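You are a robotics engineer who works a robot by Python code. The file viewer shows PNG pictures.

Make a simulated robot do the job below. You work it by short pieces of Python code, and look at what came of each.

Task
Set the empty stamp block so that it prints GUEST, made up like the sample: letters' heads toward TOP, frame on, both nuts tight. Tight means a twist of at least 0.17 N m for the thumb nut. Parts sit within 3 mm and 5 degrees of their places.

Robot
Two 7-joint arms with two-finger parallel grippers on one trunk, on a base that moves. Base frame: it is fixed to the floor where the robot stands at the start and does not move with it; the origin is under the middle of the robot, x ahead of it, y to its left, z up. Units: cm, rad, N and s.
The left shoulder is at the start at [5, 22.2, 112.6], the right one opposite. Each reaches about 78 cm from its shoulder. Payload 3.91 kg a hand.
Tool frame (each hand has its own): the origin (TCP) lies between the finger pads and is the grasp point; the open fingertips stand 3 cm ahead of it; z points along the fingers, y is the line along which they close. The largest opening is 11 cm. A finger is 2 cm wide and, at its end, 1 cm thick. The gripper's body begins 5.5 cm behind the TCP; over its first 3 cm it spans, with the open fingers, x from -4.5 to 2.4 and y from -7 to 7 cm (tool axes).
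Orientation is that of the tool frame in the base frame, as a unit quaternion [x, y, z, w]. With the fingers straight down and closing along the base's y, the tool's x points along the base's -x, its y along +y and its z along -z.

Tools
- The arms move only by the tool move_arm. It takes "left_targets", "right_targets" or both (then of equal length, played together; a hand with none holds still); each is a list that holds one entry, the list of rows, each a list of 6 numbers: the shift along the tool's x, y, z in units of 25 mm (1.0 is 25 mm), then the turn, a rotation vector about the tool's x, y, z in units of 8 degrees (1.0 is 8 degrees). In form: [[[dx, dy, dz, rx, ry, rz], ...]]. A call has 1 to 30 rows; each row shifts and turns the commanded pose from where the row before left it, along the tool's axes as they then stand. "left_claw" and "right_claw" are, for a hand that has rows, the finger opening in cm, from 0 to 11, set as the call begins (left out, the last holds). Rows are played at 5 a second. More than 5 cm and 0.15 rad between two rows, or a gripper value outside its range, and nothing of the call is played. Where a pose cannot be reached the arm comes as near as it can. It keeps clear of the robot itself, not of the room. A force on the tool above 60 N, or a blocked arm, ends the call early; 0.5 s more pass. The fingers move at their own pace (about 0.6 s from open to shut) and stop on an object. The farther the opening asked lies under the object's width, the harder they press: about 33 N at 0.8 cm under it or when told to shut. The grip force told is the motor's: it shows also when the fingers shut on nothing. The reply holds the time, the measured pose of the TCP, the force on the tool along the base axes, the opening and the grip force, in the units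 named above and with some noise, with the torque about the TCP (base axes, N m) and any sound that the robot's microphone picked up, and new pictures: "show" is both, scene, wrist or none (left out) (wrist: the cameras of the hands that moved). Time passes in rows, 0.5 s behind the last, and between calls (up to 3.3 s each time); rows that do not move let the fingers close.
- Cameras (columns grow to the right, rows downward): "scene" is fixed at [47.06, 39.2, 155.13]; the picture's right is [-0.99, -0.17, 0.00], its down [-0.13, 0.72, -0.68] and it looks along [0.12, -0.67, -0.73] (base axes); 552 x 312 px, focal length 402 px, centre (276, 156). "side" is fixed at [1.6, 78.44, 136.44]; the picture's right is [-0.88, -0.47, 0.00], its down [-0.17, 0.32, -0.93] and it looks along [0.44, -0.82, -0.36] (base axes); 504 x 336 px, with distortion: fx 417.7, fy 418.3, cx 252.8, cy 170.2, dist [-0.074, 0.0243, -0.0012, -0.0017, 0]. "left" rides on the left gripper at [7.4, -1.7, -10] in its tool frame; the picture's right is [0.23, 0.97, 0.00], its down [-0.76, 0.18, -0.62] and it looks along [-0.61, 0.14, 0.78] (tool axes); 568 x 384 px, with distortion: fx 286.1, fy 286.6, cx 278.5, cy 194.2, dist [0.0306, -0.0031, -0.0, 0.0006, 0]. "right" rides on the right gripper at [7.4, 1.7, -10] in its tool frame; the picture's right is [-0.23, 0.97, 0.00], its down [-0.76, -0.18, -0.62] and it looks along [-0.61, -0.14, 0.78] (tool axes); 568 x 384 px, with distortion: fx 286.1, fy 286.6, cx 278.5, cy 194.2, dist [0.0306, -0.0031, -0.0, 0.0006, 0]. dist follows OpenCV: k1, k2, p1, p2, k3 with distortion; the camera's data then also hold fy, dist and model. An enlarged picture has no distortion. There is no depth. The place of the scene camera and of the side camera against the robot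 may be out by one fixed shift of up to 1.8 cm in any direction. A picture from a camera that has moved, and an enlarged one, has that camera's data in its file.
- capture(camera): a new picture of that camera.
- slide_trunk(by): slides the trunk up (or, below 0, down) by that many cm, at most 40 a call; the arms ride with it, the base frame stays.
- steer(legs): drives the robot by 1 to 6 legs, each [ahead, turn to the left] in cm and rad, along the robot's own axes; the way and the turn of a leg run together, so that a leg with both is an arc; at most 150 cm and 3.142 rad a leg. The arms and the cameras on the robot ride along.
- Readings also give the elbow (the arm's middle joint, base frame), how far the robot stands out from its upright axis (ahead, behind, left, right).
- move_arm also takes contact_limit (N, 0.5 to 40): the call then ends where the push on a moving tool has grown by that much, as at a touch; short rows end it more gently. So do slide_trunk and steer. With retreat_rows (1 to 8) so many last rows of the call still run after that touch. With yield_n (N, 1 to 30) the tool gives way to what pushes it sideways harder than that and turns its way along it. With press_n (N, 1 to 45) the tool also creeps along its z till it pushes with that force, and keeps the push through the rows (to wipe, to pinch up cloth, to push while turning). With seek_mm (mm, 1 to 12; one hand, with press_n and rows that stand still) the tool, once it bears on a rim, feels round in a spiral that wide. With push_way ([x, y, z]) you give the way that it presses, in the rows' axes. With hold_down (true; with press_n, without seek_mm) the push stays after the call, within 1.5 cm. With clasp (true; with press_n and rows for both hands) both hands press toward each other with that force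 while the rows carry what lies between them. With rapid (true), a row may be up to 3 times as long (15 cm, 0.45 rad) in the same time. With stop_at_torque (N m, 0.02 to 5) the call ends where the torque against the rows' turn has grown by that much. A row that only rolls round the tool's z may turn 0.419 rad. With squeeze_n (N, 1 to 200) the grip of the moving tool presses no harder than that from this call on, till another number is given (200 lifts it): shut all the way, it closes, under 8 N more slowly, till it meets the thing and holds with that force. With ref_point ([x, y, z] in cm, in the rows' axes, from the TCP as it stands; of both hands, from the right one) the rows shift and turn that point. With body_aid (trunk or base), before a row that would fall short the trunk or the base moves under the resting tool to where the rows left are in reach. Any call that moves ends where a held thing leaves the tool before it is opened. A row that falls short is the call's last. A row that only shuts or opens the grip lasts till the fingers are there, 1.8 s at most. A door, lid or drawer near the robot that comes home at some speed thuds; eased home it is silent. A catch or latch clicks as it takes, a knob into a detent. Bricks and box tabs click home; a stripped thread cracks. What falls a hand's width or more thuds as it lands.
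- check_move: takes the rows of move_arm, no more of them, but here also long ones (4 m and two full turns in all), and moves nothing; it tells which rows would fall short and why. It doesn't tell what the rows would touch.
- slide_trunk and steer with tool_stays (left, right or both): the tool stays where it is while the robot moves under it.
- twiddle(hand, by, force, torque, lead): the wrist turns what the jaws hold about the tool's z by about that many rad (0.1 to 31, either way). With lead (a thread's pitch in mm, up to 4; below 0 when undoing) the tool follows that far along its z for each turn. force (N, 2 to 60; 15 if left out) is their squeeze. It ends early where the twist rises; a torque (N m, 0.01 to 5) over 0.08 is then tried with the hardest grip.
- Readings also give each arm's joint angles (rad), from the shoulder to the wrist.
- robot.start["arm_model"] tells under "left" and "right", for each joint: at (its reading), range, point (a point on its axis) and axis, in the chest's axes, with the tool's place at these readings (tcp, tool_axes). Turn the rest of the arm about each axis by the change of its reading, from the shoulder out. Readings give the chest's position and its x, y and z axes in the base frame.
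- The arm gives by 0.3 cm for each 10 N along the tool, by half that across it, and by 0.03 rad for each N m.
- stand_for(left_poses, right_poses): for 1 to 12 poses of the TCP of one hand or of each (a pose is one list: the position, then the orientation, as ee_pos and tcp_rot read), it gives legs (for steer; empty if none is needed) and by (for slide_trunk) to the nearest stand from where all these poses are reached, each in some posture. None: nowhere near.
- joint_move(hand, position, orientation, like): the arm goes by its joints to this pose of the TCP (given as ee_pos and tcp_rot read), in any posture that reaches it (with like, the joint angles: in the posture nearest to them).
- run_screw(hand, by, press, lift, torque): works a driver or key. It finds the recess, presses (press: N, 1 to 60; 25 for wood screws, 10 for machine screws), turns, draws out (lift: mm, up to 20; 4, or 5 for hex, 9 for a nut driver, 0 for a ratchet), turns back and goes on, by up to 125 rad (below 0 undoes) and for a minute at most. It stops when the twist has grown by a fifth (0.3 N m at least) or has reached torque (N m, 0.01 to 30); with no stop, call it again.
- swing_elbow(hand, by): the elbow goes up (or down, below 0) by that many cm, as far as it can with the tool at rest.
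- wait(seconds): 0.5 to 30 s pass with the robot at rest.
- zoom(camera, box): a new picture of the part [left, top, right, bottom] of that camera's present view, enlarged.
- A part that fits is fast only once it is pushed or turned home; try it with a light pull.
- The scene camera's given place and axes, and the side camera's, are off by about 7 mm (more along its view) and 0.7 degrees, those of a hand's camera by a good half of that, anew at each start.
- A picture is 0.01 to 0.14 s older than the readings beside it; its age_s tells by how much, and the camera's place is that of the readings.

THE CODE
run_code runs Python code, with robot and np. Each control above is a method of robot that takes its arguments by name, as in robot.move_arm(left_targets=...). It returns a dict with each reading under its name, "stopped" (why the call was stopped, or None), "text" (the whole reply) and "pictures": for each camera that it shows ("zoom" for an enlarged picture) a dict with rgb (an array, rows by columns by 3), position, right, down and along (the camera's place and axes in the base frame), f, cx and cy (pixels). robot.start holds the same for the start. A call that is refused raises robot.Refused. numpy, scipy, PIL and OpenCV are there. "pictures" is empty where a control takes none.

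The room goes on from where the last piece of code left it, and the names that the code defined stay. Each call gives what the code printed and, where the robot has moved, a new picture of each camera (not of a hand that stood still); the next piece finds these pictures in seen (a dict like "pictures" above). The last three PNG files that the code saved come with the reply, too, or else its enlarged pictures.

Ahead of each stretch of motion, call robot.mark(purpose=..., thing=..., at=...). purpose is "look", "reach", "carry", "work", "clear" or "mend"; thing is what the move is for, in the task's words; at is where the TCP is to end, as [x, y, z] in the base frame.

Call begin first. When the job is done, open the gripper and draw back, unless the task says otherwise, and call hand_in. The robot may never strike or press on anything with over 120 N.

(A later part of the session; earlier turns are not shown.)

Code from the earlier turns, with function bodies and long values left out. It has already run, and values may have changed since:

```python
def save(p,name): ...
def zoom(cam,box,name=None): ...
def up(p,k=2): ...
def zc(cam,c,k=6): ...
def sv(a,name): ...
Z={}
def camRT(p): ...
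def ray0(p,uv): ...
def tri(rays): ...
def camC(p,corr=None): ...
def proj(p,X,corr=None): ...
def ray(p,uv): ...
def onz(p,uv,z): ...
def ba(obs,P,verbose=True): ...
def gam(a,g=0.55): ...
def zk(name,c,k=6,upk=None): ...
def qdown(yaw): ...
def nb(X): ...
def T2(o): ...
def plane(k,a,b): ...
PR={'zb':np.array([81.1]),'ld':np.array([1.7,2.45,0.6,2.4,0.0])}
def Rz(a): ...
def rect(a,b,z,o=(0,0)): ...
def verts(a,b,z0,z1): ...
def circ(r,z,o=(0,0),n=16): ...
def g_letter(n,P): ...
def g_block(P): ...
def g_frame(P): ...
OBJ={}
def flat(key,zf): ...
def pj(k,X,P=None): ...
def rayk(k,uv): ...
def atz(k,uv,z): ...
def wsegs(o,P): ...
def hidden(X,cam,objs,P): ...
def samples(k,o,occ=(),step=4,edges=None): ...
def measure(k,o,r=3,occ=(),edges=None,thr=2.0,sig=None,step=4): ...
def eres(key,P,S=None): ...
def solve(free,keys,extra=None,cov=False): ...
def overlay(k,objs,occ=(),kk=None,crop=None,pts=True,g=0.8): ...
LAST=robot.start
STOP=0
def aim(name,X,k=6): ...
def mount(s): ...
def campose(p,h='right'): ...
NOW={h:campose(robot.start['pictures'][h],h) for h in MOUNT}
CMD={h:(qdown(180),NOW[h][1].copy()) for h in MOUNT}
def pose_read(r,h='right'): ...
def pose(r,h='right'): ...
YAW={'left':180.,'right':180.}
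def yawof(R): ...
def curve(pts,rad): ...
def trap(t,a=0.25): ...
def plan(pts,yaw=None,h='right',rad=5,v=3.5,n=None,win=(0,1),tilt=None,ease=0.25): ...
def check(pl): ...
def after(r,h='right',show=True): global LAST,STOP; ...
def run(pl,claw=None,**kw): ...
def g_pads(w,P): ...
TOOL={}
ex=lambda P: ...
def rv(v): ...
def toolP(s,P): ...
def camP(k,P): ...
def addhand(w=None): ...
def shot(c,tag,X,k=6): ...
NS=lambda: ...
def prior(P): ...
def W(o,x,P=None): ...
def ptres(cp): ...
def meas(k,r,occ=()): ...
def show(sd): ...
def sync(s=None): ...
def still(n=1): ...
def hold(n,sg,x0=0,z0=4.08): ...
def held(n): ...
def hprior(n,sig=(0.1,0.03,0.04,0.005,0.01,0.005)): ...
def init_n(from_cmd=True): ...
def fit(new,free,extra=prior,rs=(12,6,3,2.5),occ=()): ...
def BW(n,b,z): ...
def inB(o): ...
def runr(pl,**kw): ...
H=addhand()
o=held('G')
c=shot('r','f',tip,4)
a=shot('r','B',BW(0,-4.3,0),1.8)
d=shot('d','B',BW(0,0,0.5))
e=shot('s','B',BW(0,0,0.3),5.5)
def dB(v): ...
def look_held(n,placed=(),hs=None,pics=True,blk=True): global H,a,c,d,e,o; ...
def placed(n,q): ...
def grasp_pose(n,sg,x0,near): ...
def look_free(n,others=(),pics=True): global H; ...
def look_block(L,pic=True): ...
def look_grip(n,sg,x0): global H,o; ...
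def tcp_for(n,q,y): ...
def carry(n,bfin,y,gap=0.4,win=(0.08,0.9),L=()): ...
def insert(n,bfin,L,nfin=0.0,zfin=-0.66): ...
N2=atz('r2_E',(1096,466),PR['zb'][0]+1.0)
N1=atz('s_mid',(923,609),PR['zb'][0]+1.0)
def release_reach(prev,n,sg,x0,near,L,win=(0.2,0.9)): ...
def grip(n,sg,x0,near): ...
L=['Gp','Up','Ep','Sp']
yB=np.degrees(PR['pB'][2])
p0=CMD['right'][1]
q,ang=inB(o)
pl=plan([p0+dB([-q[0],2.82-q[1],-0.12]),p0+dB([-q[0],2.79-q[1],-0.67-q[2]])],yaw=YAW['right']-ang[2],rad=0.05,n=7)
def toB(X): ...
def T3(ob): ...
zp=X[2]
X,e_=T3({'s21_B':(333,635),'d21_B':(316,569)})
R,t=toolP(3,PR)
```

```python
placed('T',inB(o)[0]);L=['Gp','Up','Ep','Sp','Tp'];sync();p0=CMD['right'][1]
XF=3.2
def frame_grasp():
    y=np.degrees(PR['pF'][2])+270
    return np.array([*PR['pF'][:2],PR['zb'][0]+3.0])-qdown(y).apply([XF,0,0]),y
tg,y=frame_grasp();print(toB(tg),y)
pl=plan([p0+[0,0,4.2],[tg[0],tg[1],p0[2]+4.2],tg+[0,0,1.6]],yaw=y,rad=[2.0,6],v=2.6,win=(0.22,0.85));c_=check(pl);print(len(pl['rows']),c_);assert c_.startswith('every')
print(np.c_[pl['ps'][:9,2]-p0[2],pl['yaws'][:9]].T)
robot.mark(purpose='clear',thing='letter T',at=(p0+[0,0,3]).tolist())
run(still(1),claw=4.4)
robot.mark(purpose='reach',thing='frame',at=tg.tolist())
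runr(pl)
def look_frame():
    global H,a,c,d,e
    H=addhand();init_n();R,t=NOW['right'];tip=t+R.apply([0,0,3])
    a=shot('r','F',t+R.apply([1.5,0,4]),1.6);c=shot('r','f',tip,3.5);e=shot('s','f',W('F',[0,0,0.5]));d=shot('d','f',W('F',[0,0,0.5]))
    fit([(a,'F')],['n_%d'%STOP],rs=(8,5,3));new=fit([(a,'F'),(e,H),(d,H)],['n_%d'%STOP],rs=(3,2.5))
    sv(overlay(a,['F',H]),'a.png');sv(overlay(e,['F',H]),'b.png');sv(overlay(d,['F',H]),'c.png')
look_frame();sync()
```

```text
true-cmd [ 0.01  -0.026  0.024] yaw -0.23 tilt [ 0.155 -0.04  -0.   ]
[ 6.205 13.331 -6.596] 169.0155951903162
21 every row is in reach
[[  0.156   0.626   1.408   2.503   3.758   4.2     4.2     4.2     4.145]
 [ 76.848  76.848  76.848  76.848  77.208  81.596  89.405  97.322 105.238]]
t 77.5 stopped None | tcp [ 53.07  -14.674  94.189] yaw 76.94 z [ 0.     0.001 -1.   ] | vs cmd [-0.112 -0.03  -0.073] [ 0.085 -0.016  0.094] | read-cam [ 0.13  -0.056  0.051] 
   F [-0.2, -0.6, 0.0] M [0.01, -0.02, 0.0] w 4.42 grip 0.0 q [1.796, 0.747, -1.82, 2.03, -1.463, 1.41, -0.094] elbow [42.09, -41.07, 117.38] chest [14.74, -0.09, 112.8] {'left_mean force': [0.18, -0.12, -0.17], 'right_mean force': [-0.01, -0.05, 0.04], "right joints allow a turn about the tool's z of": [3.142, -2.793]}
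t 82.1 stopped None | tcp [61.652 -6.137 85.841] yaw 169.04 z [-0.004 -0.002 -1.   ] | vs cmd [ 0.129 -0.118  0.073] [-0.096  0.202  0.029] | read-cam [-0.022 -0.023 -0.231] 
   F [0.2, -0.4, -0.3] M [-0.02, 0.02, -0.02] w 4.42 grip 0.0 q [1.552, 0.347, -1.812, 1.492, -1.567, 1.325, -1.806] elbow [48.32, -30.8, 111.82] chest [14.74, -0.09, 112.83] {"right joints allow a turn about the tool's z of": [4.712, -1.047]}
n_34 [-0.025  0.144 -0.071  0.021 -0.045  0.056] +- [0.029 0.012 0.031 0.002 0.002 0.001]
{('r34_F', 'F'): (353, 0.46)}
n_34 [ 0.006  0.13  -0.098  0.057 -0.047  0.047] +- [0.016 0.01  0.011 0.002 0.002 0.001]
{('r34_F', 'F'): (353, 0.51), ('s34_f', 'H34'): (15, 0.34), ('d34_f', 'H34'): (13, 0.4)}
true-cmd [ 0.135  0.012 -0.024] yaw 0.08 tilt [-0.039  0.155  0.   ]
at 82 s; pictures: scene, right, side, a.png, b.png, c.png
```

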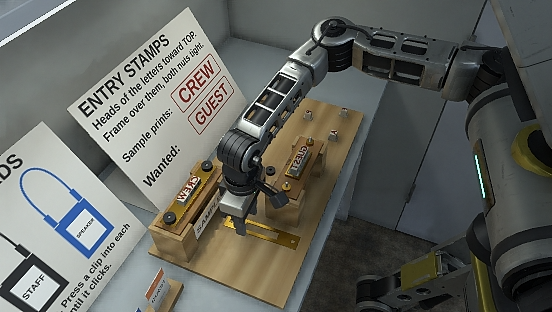

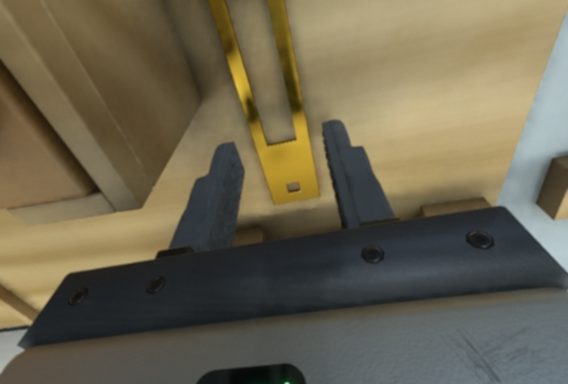

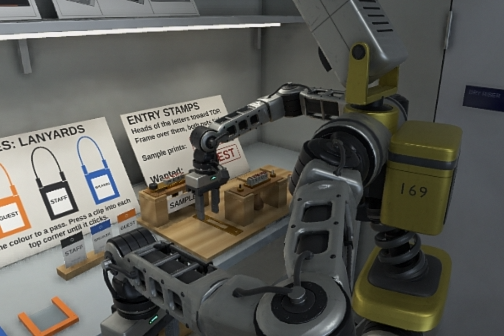

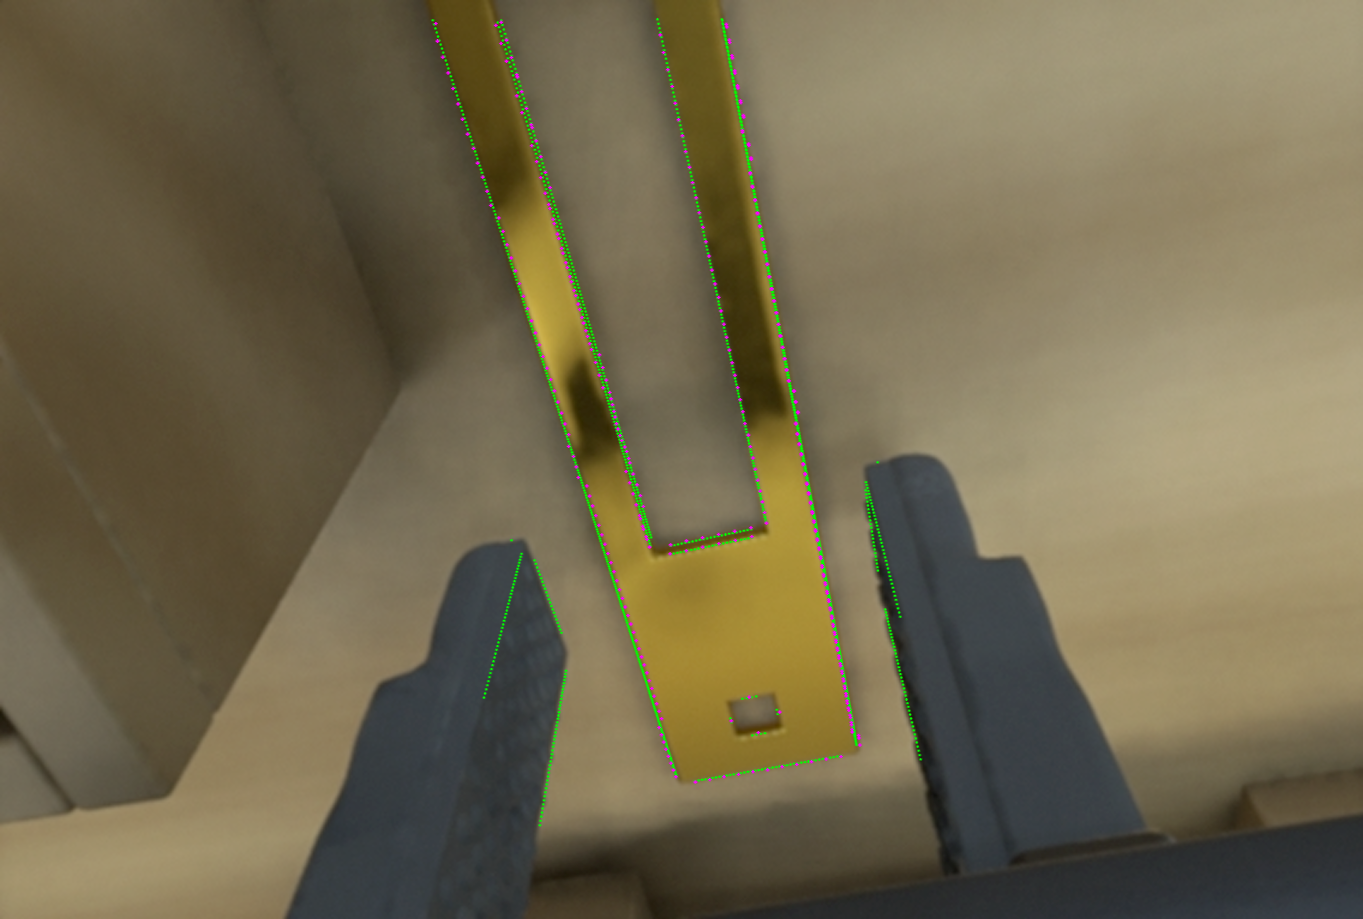

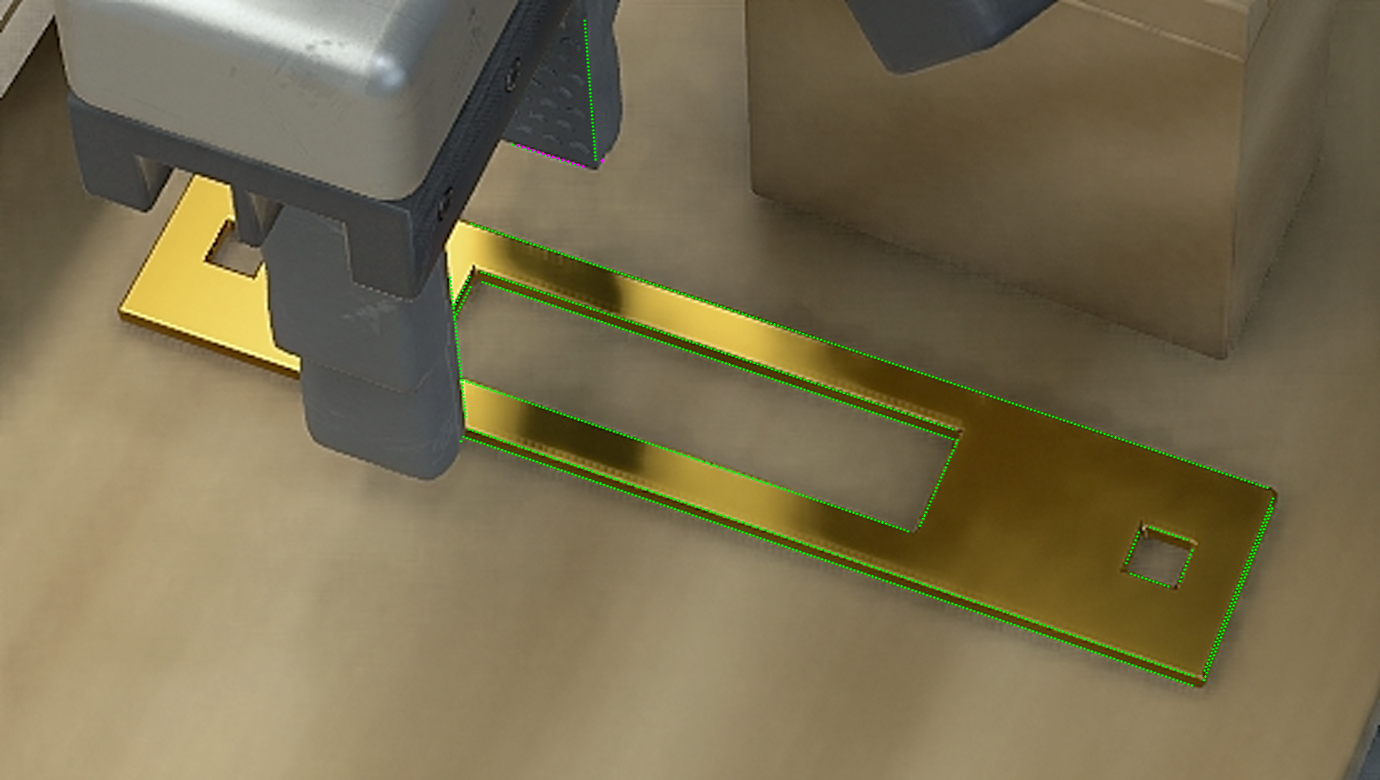

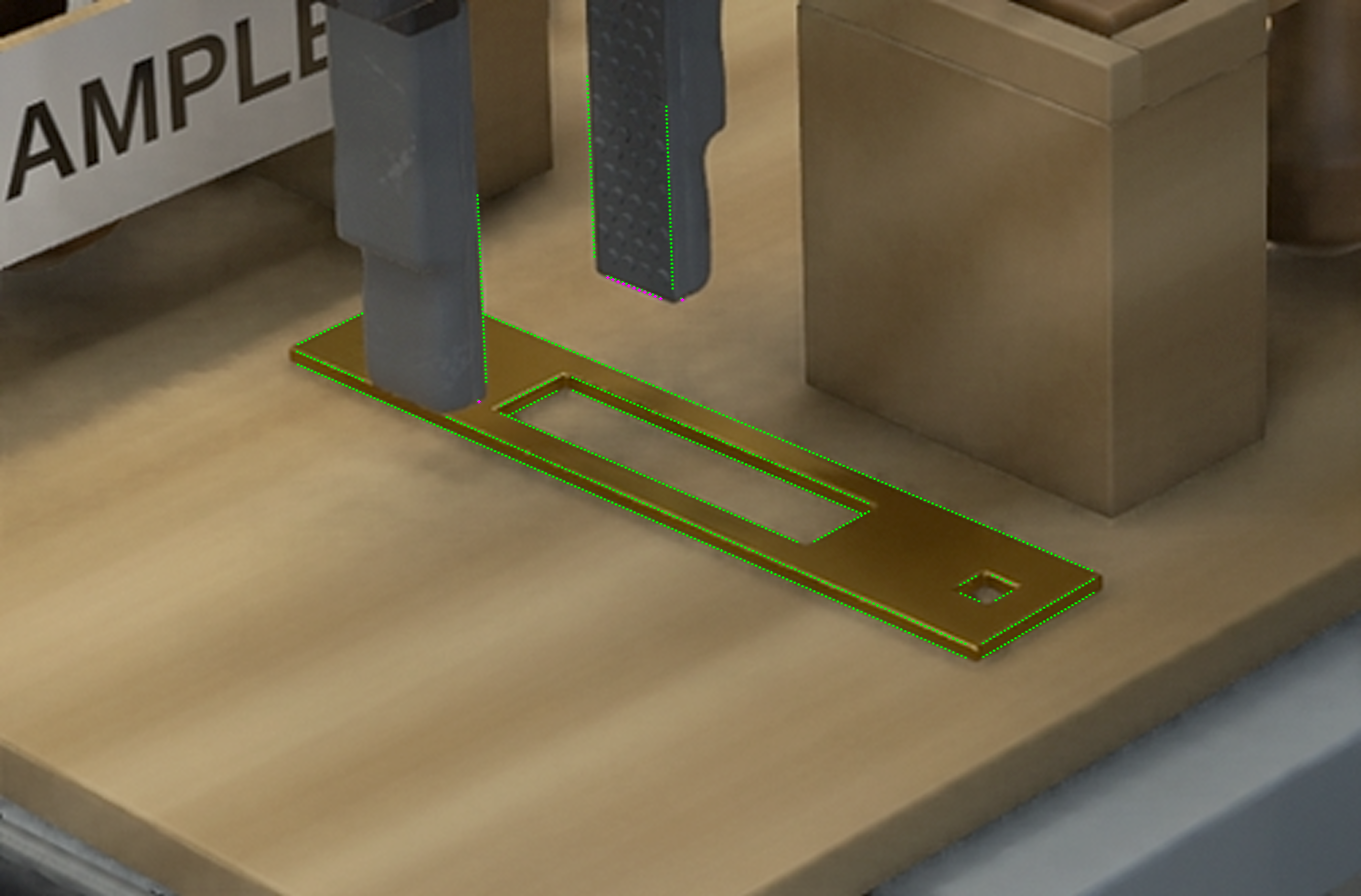

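```python
look_block(L)
tg,y=frame_grasp()
robot.mark(purpose='reach',thing='frame',at=tg.tolist())
r=run(plan([tg+[0.03,0,-0.1]],yaw=y,n=7,ease=0.4),contact_limit=3)
H=addhand();PR['n_%d'%STOP]=PR['n_34'].copy();R,t=NOW['right']
a=shot('r','F',t+R.apply([1.5,0,3]),1.6);d=shot('d','f',W('F',[0,0,0.5]))
fit([(a,'F')],['n_%d'%STOP],rs=(8,5,3));fit([(a,'F'),(d,H)],['n_%d'%STOP],rs=(3,2.5),occ=['F'])
print('tips over board',toolP(STOP,PR)[1][2]-3-PR['zb'][0]);sv(overlay(d,['F',H]),'a.png')
```

```text
pB [ 52.478 -17.625  -0.225] +- [0.002 0.003 0.001]
{('s34_B', 'B'): (386, 0.37), ('d34_B', 'B'): (224, 0.3)}
qG [ 0.001 -2.826  0.01 ] +- [0.005 0.009 0.006]
qU [ 0.008 -1.263 -0.043] +- [0.006 0.013 0.01 ]
qE [0.027 0.138 0.033] +- [0.006 0.011 0.013]
qS [-0.015  1.373  0.007] +- [0.005 0.009 0.007]
qT [0.028 2.785 0.01 ] +- [0.004 0.007 0.006]
zf [-0.728] +- [0.005]
{('s34_B', 'Gp'): (55, 0.25), ('s34_B', 'Up'): (43, 0.36), ('s34_B', 'Ep'): (41, 0.34), ('s34_B', 'Sp'): (65, 0.29), ('s34_B', 'Tp'): (90, 0.24), ('d34_B', 'Gp'): (41, 0.25), ('d34_B', 'Up'): (40, 0.35), ('d34_B', 'Ep'): (22, 0.29), ('d34_B', 'Sp'): (36, 0.31), ('d34_B', 'Tp'): (60, 0.35)}
t 84.3 stopped stopped in row 7 (right hand): the force on the tool changed by as much as was asked; the commanded pose now lies on the row's line, as far along as the tool got | tcp [61.319 -6.029 84.34 ] yaw 169.06 z [-0.002 -0.001 -1.   ] | vs cmd [-0.234 -0.01   0.273] [-0.058  0.108  0.041] | read-cam [ 0.071  0.049 -0.13 ] 
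   F [0.2, -0.3, 0.6] M [0.01, -0.02, -0.03] w 4.41 grip 0.0 q [1.525, 0.342, -1.826, 1.491, -1.59, 1.3, -1.798] elbow [48.33, -30.49, 110.94] chest [14.74, -0.08, 112.82] {"right joints allow a turn about the tool's z of": [4.712, -1.047], 'stopped in row 7 (right hand)': "the force on the tool changed by as much as was asked; the commanded pose now lies on the row's line, as far along as the tool got"}
n_35 [ 0.024  0.072 -0.077  0.014 -0.048 -0.06 ] +- [0.026 0.009 0.025 0.002 0.002 0.001]
{('r35_F', 'F'): (388, 0.46)}
n_35 [ 0.086  0.057 -0.141  0.03  -0.017 -0.004] +- [0.018 0.007 0.012 0.002 0.002 0.001]
{('r35_F', 'F'): (386, 0.36), ('d35_f', 'H35'): (13, 0.09)}
tips over board 0.03186317970161667
at 84 s; pictures: scene, right, side, b.png, c.png, a.png
```

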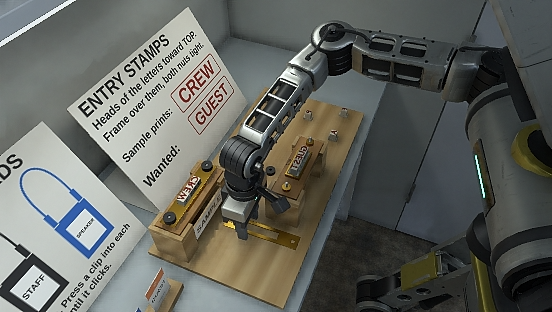

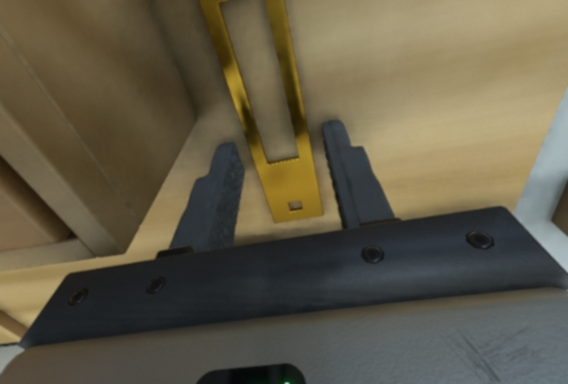

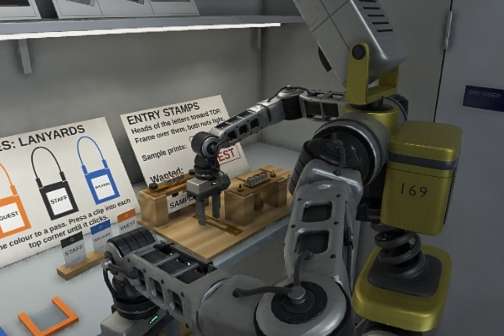

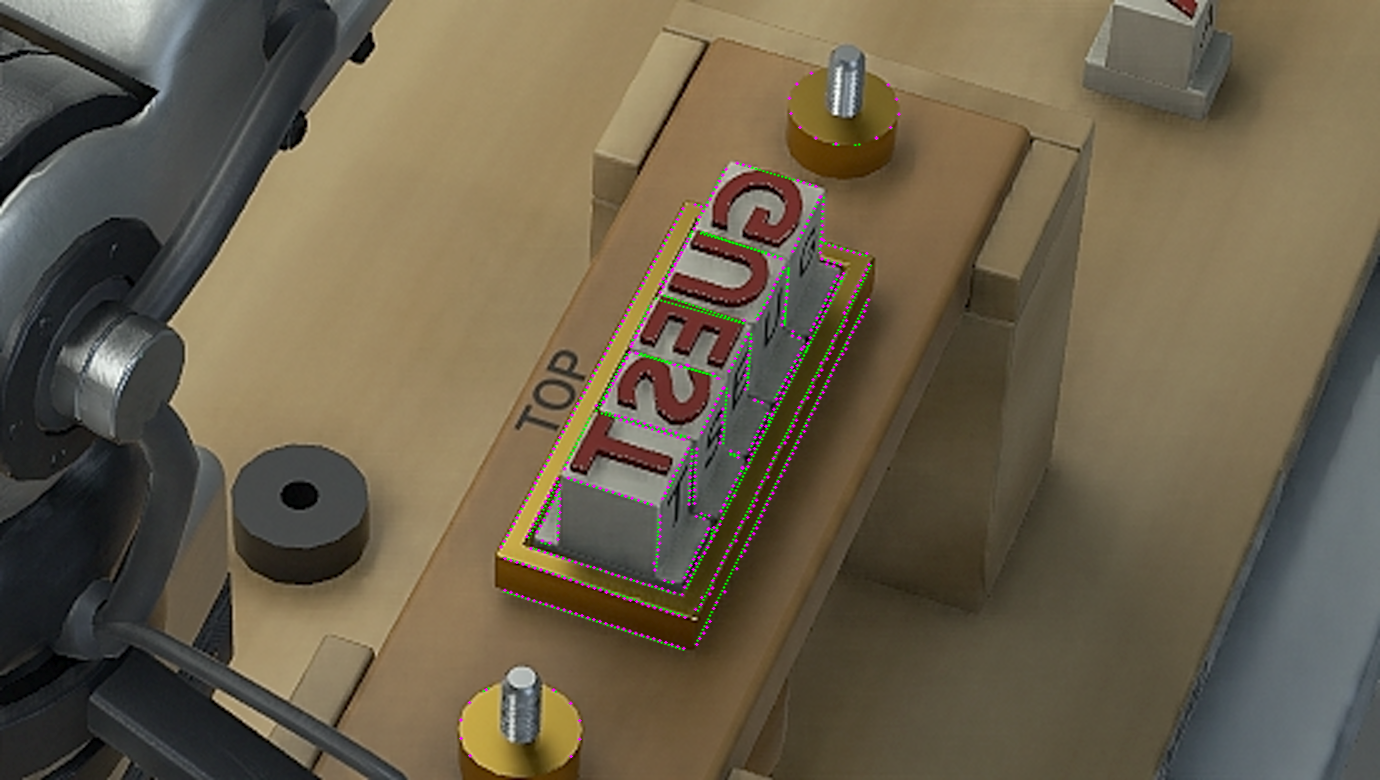

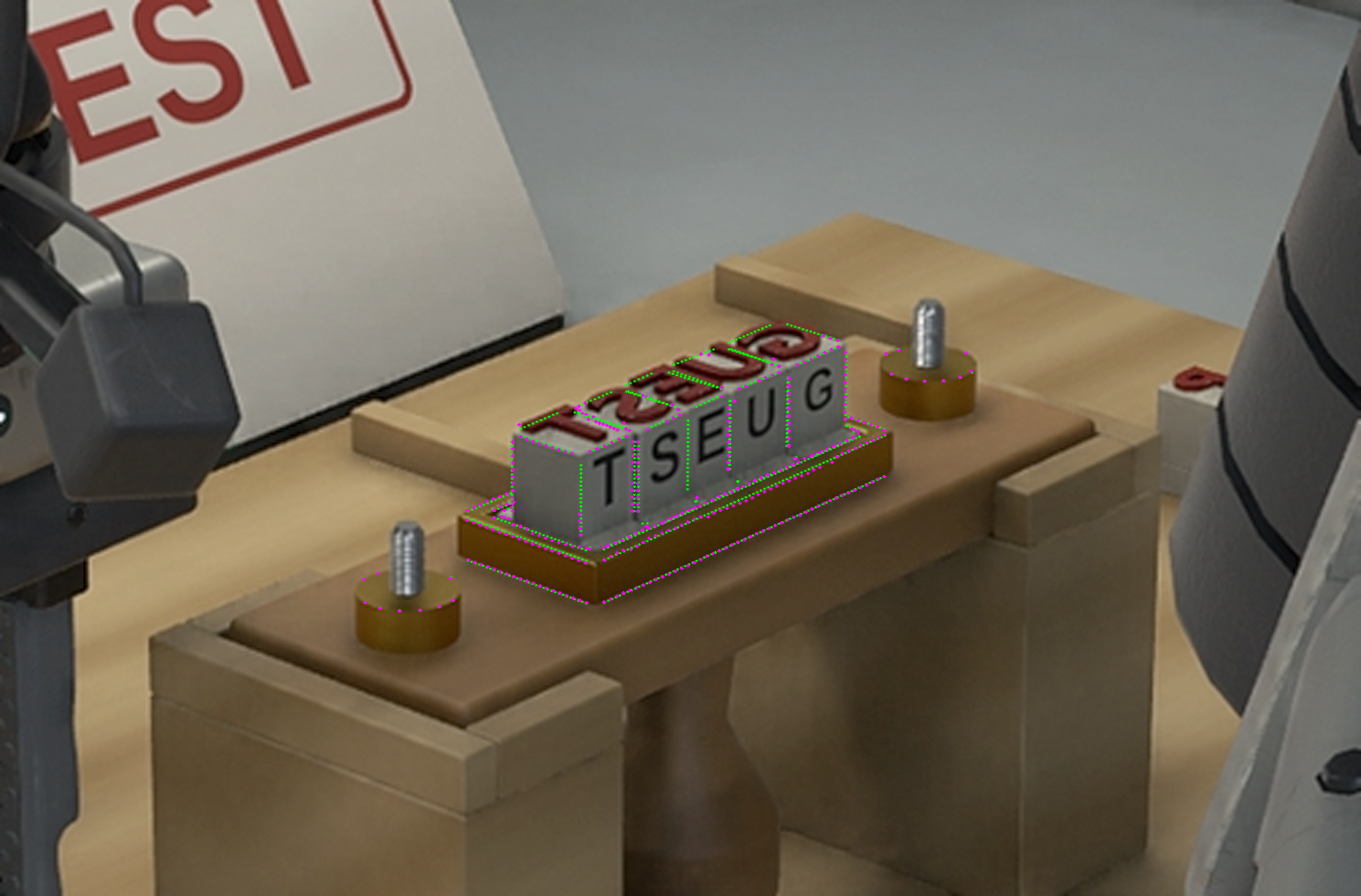

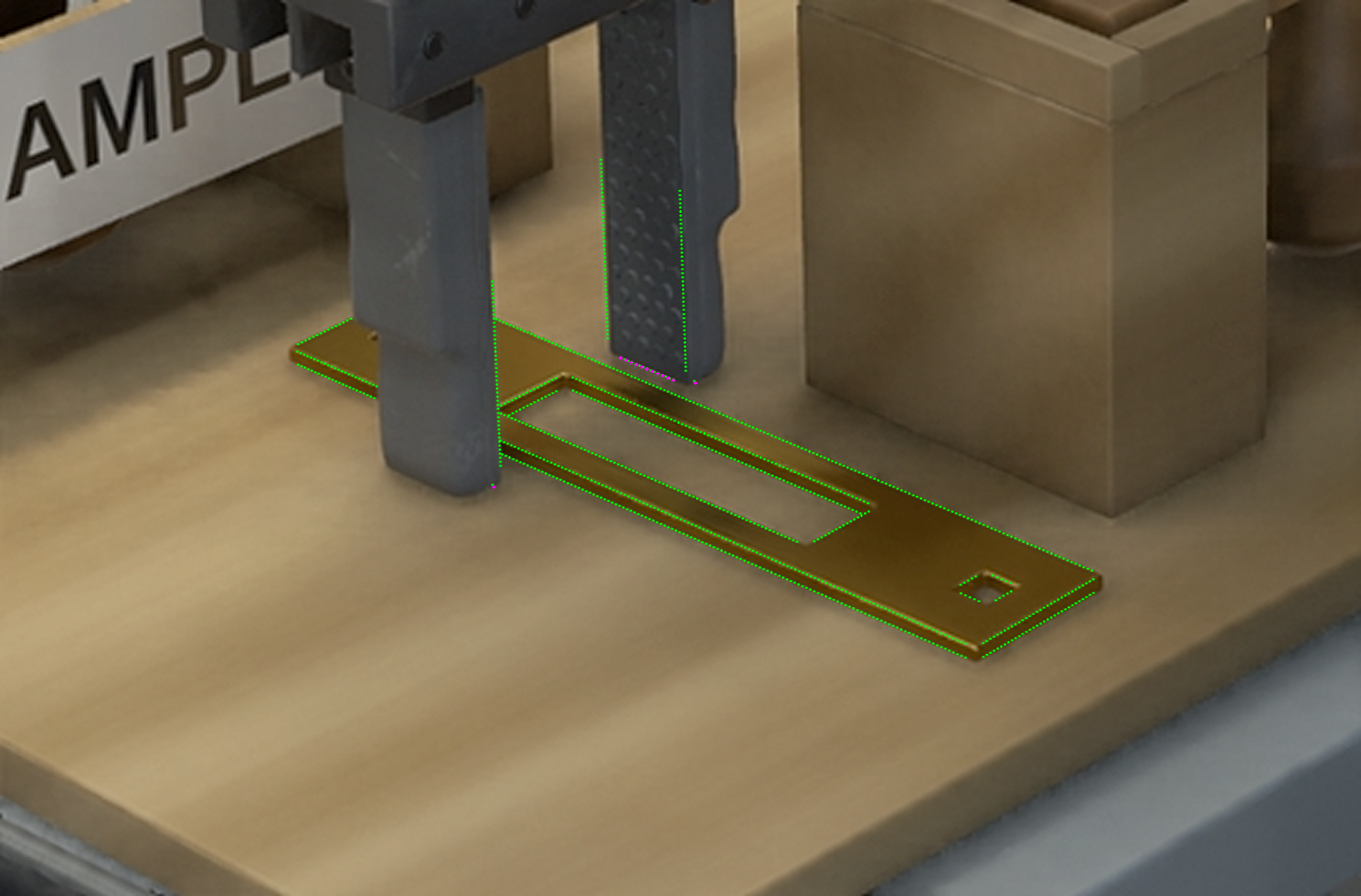

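```python
sync()
run(still(1),claw=0,squeeze_n=28)
H=addhand();PR['n_%d'%STOP]=PR['n_35'].copy();R,t=toolP(STOP,PR)
x0=(R.T@(W('F',[0,0,0])-t));print(x0)
hold('F',1,x0[0],3.02);o=held('F');R,t=NOW['right']
HF=(0.15,0.02,0.04,0.01,0.02,0.01)
a=shot('r','F',t+R.apply([1.5,0,3]),1.4);d=shot('d','f',W('F',[0,0,0.5]));e=shot('s','f',W('F',[0,0,0.5]))
fit([(a,o),(d,o),(e,o),(d,H)],['n_%d'%STOP,'h_F'],hprior('F',HF),rs=(8,5,3),occ=[o])
sv(overlay(a,[o,H]),'a.png');sv(overlay(d,[o,H]),'b.png')
```

```text
true-cmd [-0.148  0.047  0.132] yaw 0.04 tilt [-0.029  0.09   0.   ]
t 85.0 stopped None | tcp [61.32  -6.026 84.35 ] yaw 169.06 z [-0.002 -0.001 -1.   ] | vs cmd [-0.085 -0.054  0.15 ] [-0.048  0.105  0.01 ] | read-cam [ 0.08   0.056 -0.13 ] 
   F [-0.2, 1.1, 0.1] M [0.01, 0.0, 0.04] w 3.12 grip 26.5 q [1.525, 0.342, -1.826, 1.491, -1.59, 1.3, -1.798] elbow [48.33, -30.49, 110.94] chest [14.74, -0.08, 112.83] {'left_mean force': [-0.16, -0.09, 0.08], 'right_mean force': [0.07, 0.22, 0.33], "right joints allow a turn about the tool's z of": [4.712, -1.047]}
[ 3.071 -0.022  3.046]
n_36 [ 0.06   0.061 -0.146 -0.021 -0.082  0.152] +- [0.028 0.01  0.023 0.002 0.002 0.001]
h_F [ 3.03  -0.011  3.057  0.273 -0.076  0.092] +- [0.027 0.004 0.023 0.002 0.002 0.001]
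{('r36_F', 'F@36'): (340, 0.55), ('d36_f', 'F@36'): (492, 0.24), ('s36_f', 'F@36'): (671, 0.22), ('d36_f', 'H36'): (1, 0.46)}
at 85 s; pictures: scene, right, side, a.png, b.png
```

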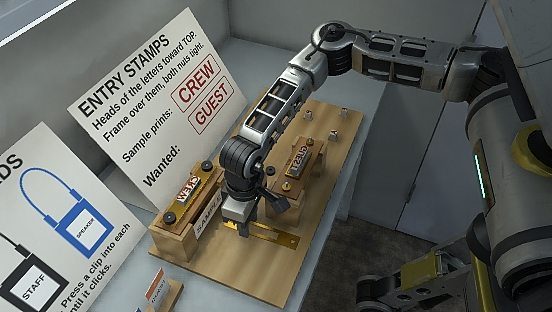

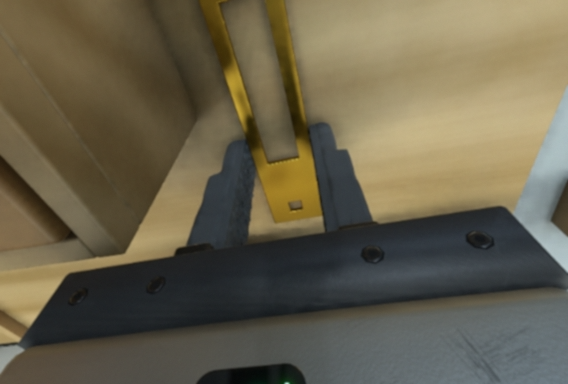

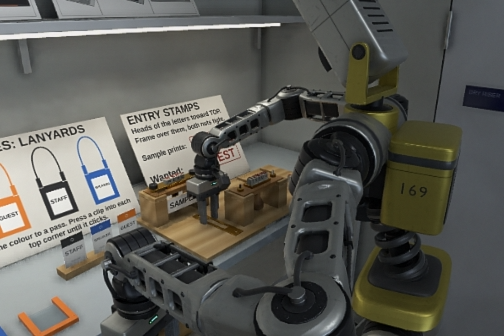

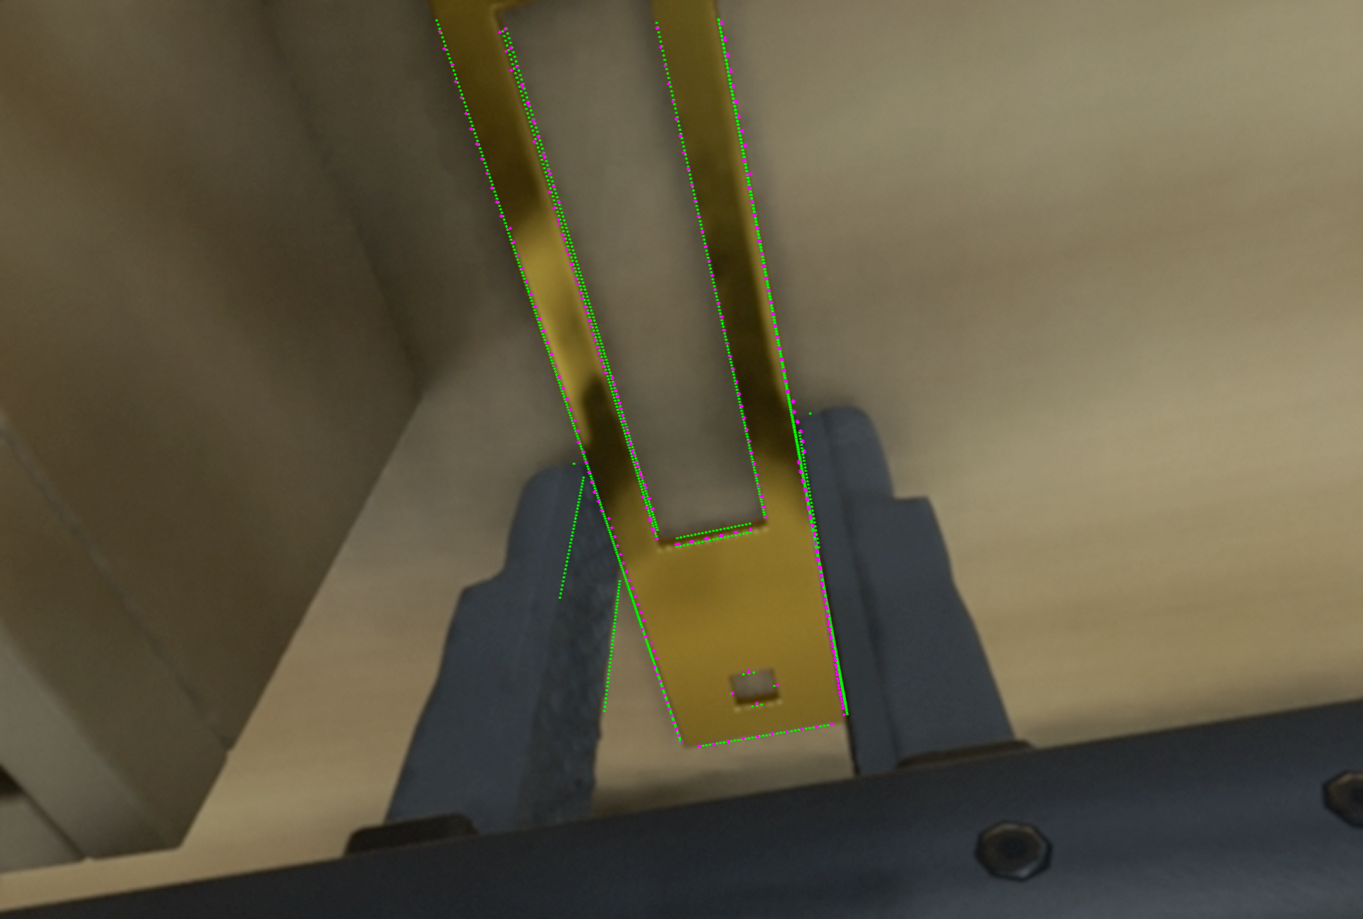

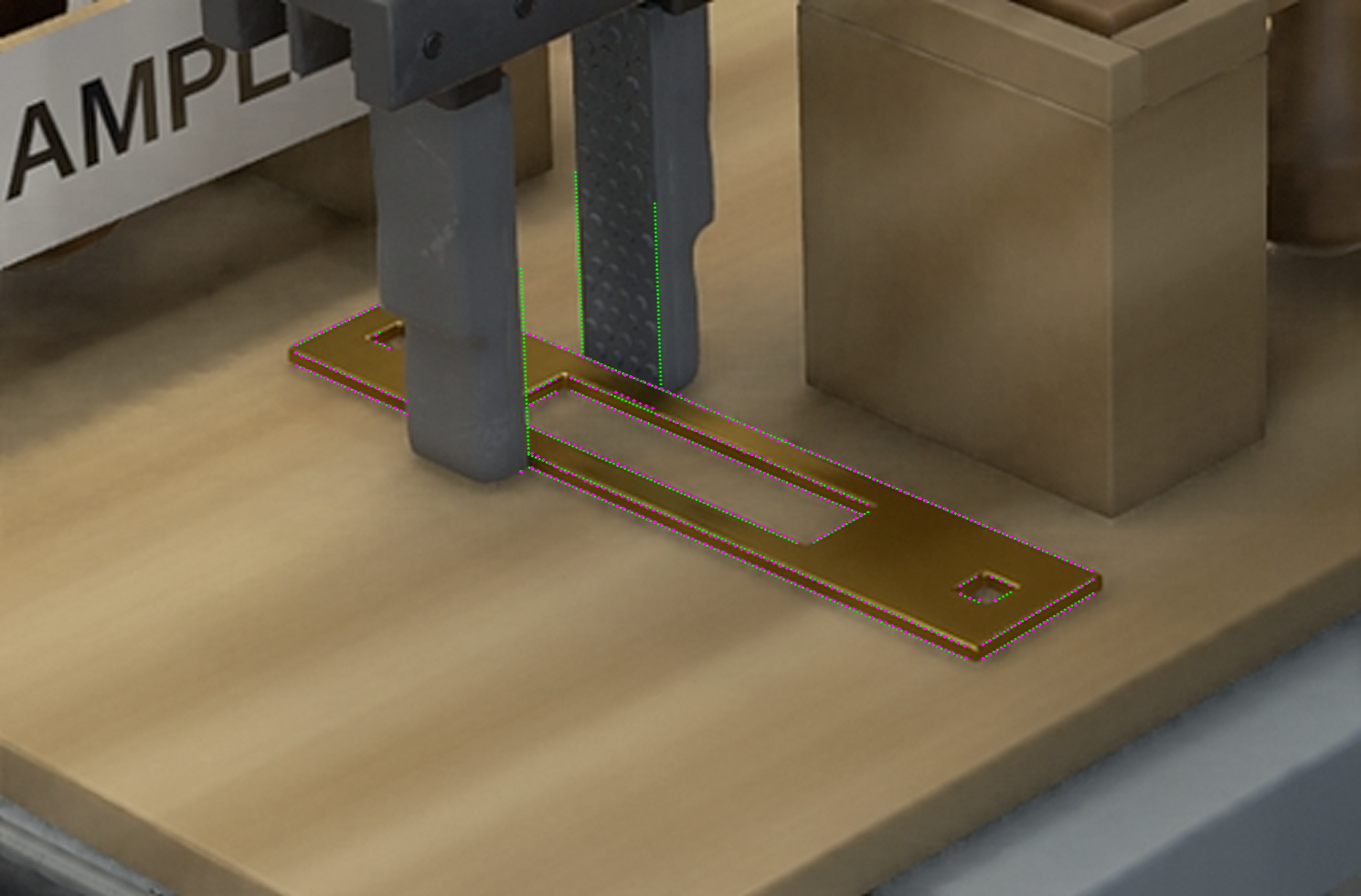

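```python
sync();p0=CMD['right'][1];yB=np.degrees(PR['pB'][2]);y=yB+90
tg=tcp_for('F',[0,-0.04,2.6],y);zt=tg[2]+2.6
pl=plan([[p0[0],p0[1],zt],[tg[0],tg[1],zt],tg],yaw=y,rad=[4.5,2.4],v=2.2,win=(0.28,0.9),ease=0.28);c_=check(pl);print(len(pl['rows']),c_);assert c_.startswith('every')
robot.mark(purpose='carry',thing='frame',at=tcp_for('F',[0,0,0],y).tolist())
runr(pl)
def look_F(first=False):
    global H,o,a,c,d,e
    prev=max(s for s in TOOL if s<STOP);H=addhand();o=held('F');R,t=NOW['right']
    if first: init_n()
    else: PR['n_%d'%STOP]=PR['n_%d'%prev].copy()
    a=shot('r','F',t+R.apply([1.5,0,3]),1.4);d=shot('d','B',BW(0,0,1.2));e=shot('s','B',BW(0,0.5,1.0),5.2)
    fit([(a,o),(d,o),(e,o)],['n_%d'%STOP,'h_F'],hprior('F',HF),rs=(12,8,5),occ=[o]+L)
    fit([(a,o),(d,o),(e,o),(d,H)]+[(a,x) for x in L],['n_%d'%STOP,'h_F'],hprior('F',HF),rs=(4,3,2),occ=[o]+L)
    print('in block',inB(o),'holes',toB(W(o,[0,7,0])),toB(W(o,[0,-7,0])))
    LL=[o,H,'B']+L;sv(overlay(a,[o,H]+L,['B']),'a.png');sv(overlay(e,[o,'B'],LL),'b.png');sv(overlay(d,[o,'B'],LL),'c.png')
for n in 'GUEST': PR['q'+n][2]=0
look_F(True)
```

```text
true-cmd [-0.025  0.007  0.004] yaw 0.16 tilt [-0.069  0.023  0.   ]
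21 every row is in reach
t 89.6 stopped None | tcp [ 51.702 -20.638  96.338] yaw 76.83 z [-0.003  0.    -1.   ] | vs cmd [-0.103 -0.018 -0.083] [ 0.027  0.19  -0.284] | read-cam [-0.062 -0.012 -0.018] 
   F [0.7, 0.4, -0.6] M [-0.02, 0.0, 0.03] w 3.12 grip 25.9 q [1.866, 0.963, -1.822, 2.119, -1.429, 1.48, -0.218] elbow [37.6, -45.58, 117.51] chest [14.74, -0.09, 112.79] {"right joints allow a turn about the tool's z of": [3.142, -2.793]}
n_37 [ 0.094  0.106  0.095 -0.03   0.016  0.015] +- [0.011 0.026 0.024 0.002 0.002 0.001]
h_F [ 2.972 -0.047  3.128 -0.002 -0.184 -0.074] +- [0.025 0.005 0.024 0.002 0.002 0.001]
{('r37_F', 'F@37'): (337, 0.91), ('d37_B', 'F@37'): (421, 0.19), ('s37_B', 'F@37'): (515, 0.63)}
n_37 [ 0.071  0.087  0.071 -0.019 -0.007  0.168] +- [0.009 0.012 0.019 0.002 0.002 0.001]
h_F [ 3.01  -0.04   3.094 -0.185 -0.132 -0.085] +- [0.012 0.004 0.019 0.002 0.002 0.001]
{('r37_F', 'F@37'): (334, 0.93), ('d37_B', 'F@37'): (417, 0.21), ('s37_B', 'F@37'): (515, 0.28), ('d37_B', 'H37'): (2, 0.65), ('r37_F', 'Gp'): (11, 0.57), ('r37_F', 'Up'): (12, 0.8), ('r37_F', 'Ep'): (12, 0.61), ('r37_F', 'Sp'): (21, 0.7), ('r37_F', 'Tp'): (18, 0.47)}
in block (array([-0.079, -0.002,  2.55 ]), array([-0.166, -0.004, -0.03 ])) holes [-0.076  6.998  2.53 ] [-0.083 -7.002  2.57 ]
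at 90 s; pictures: scene, right, side, a.png, b.png, c.png
```

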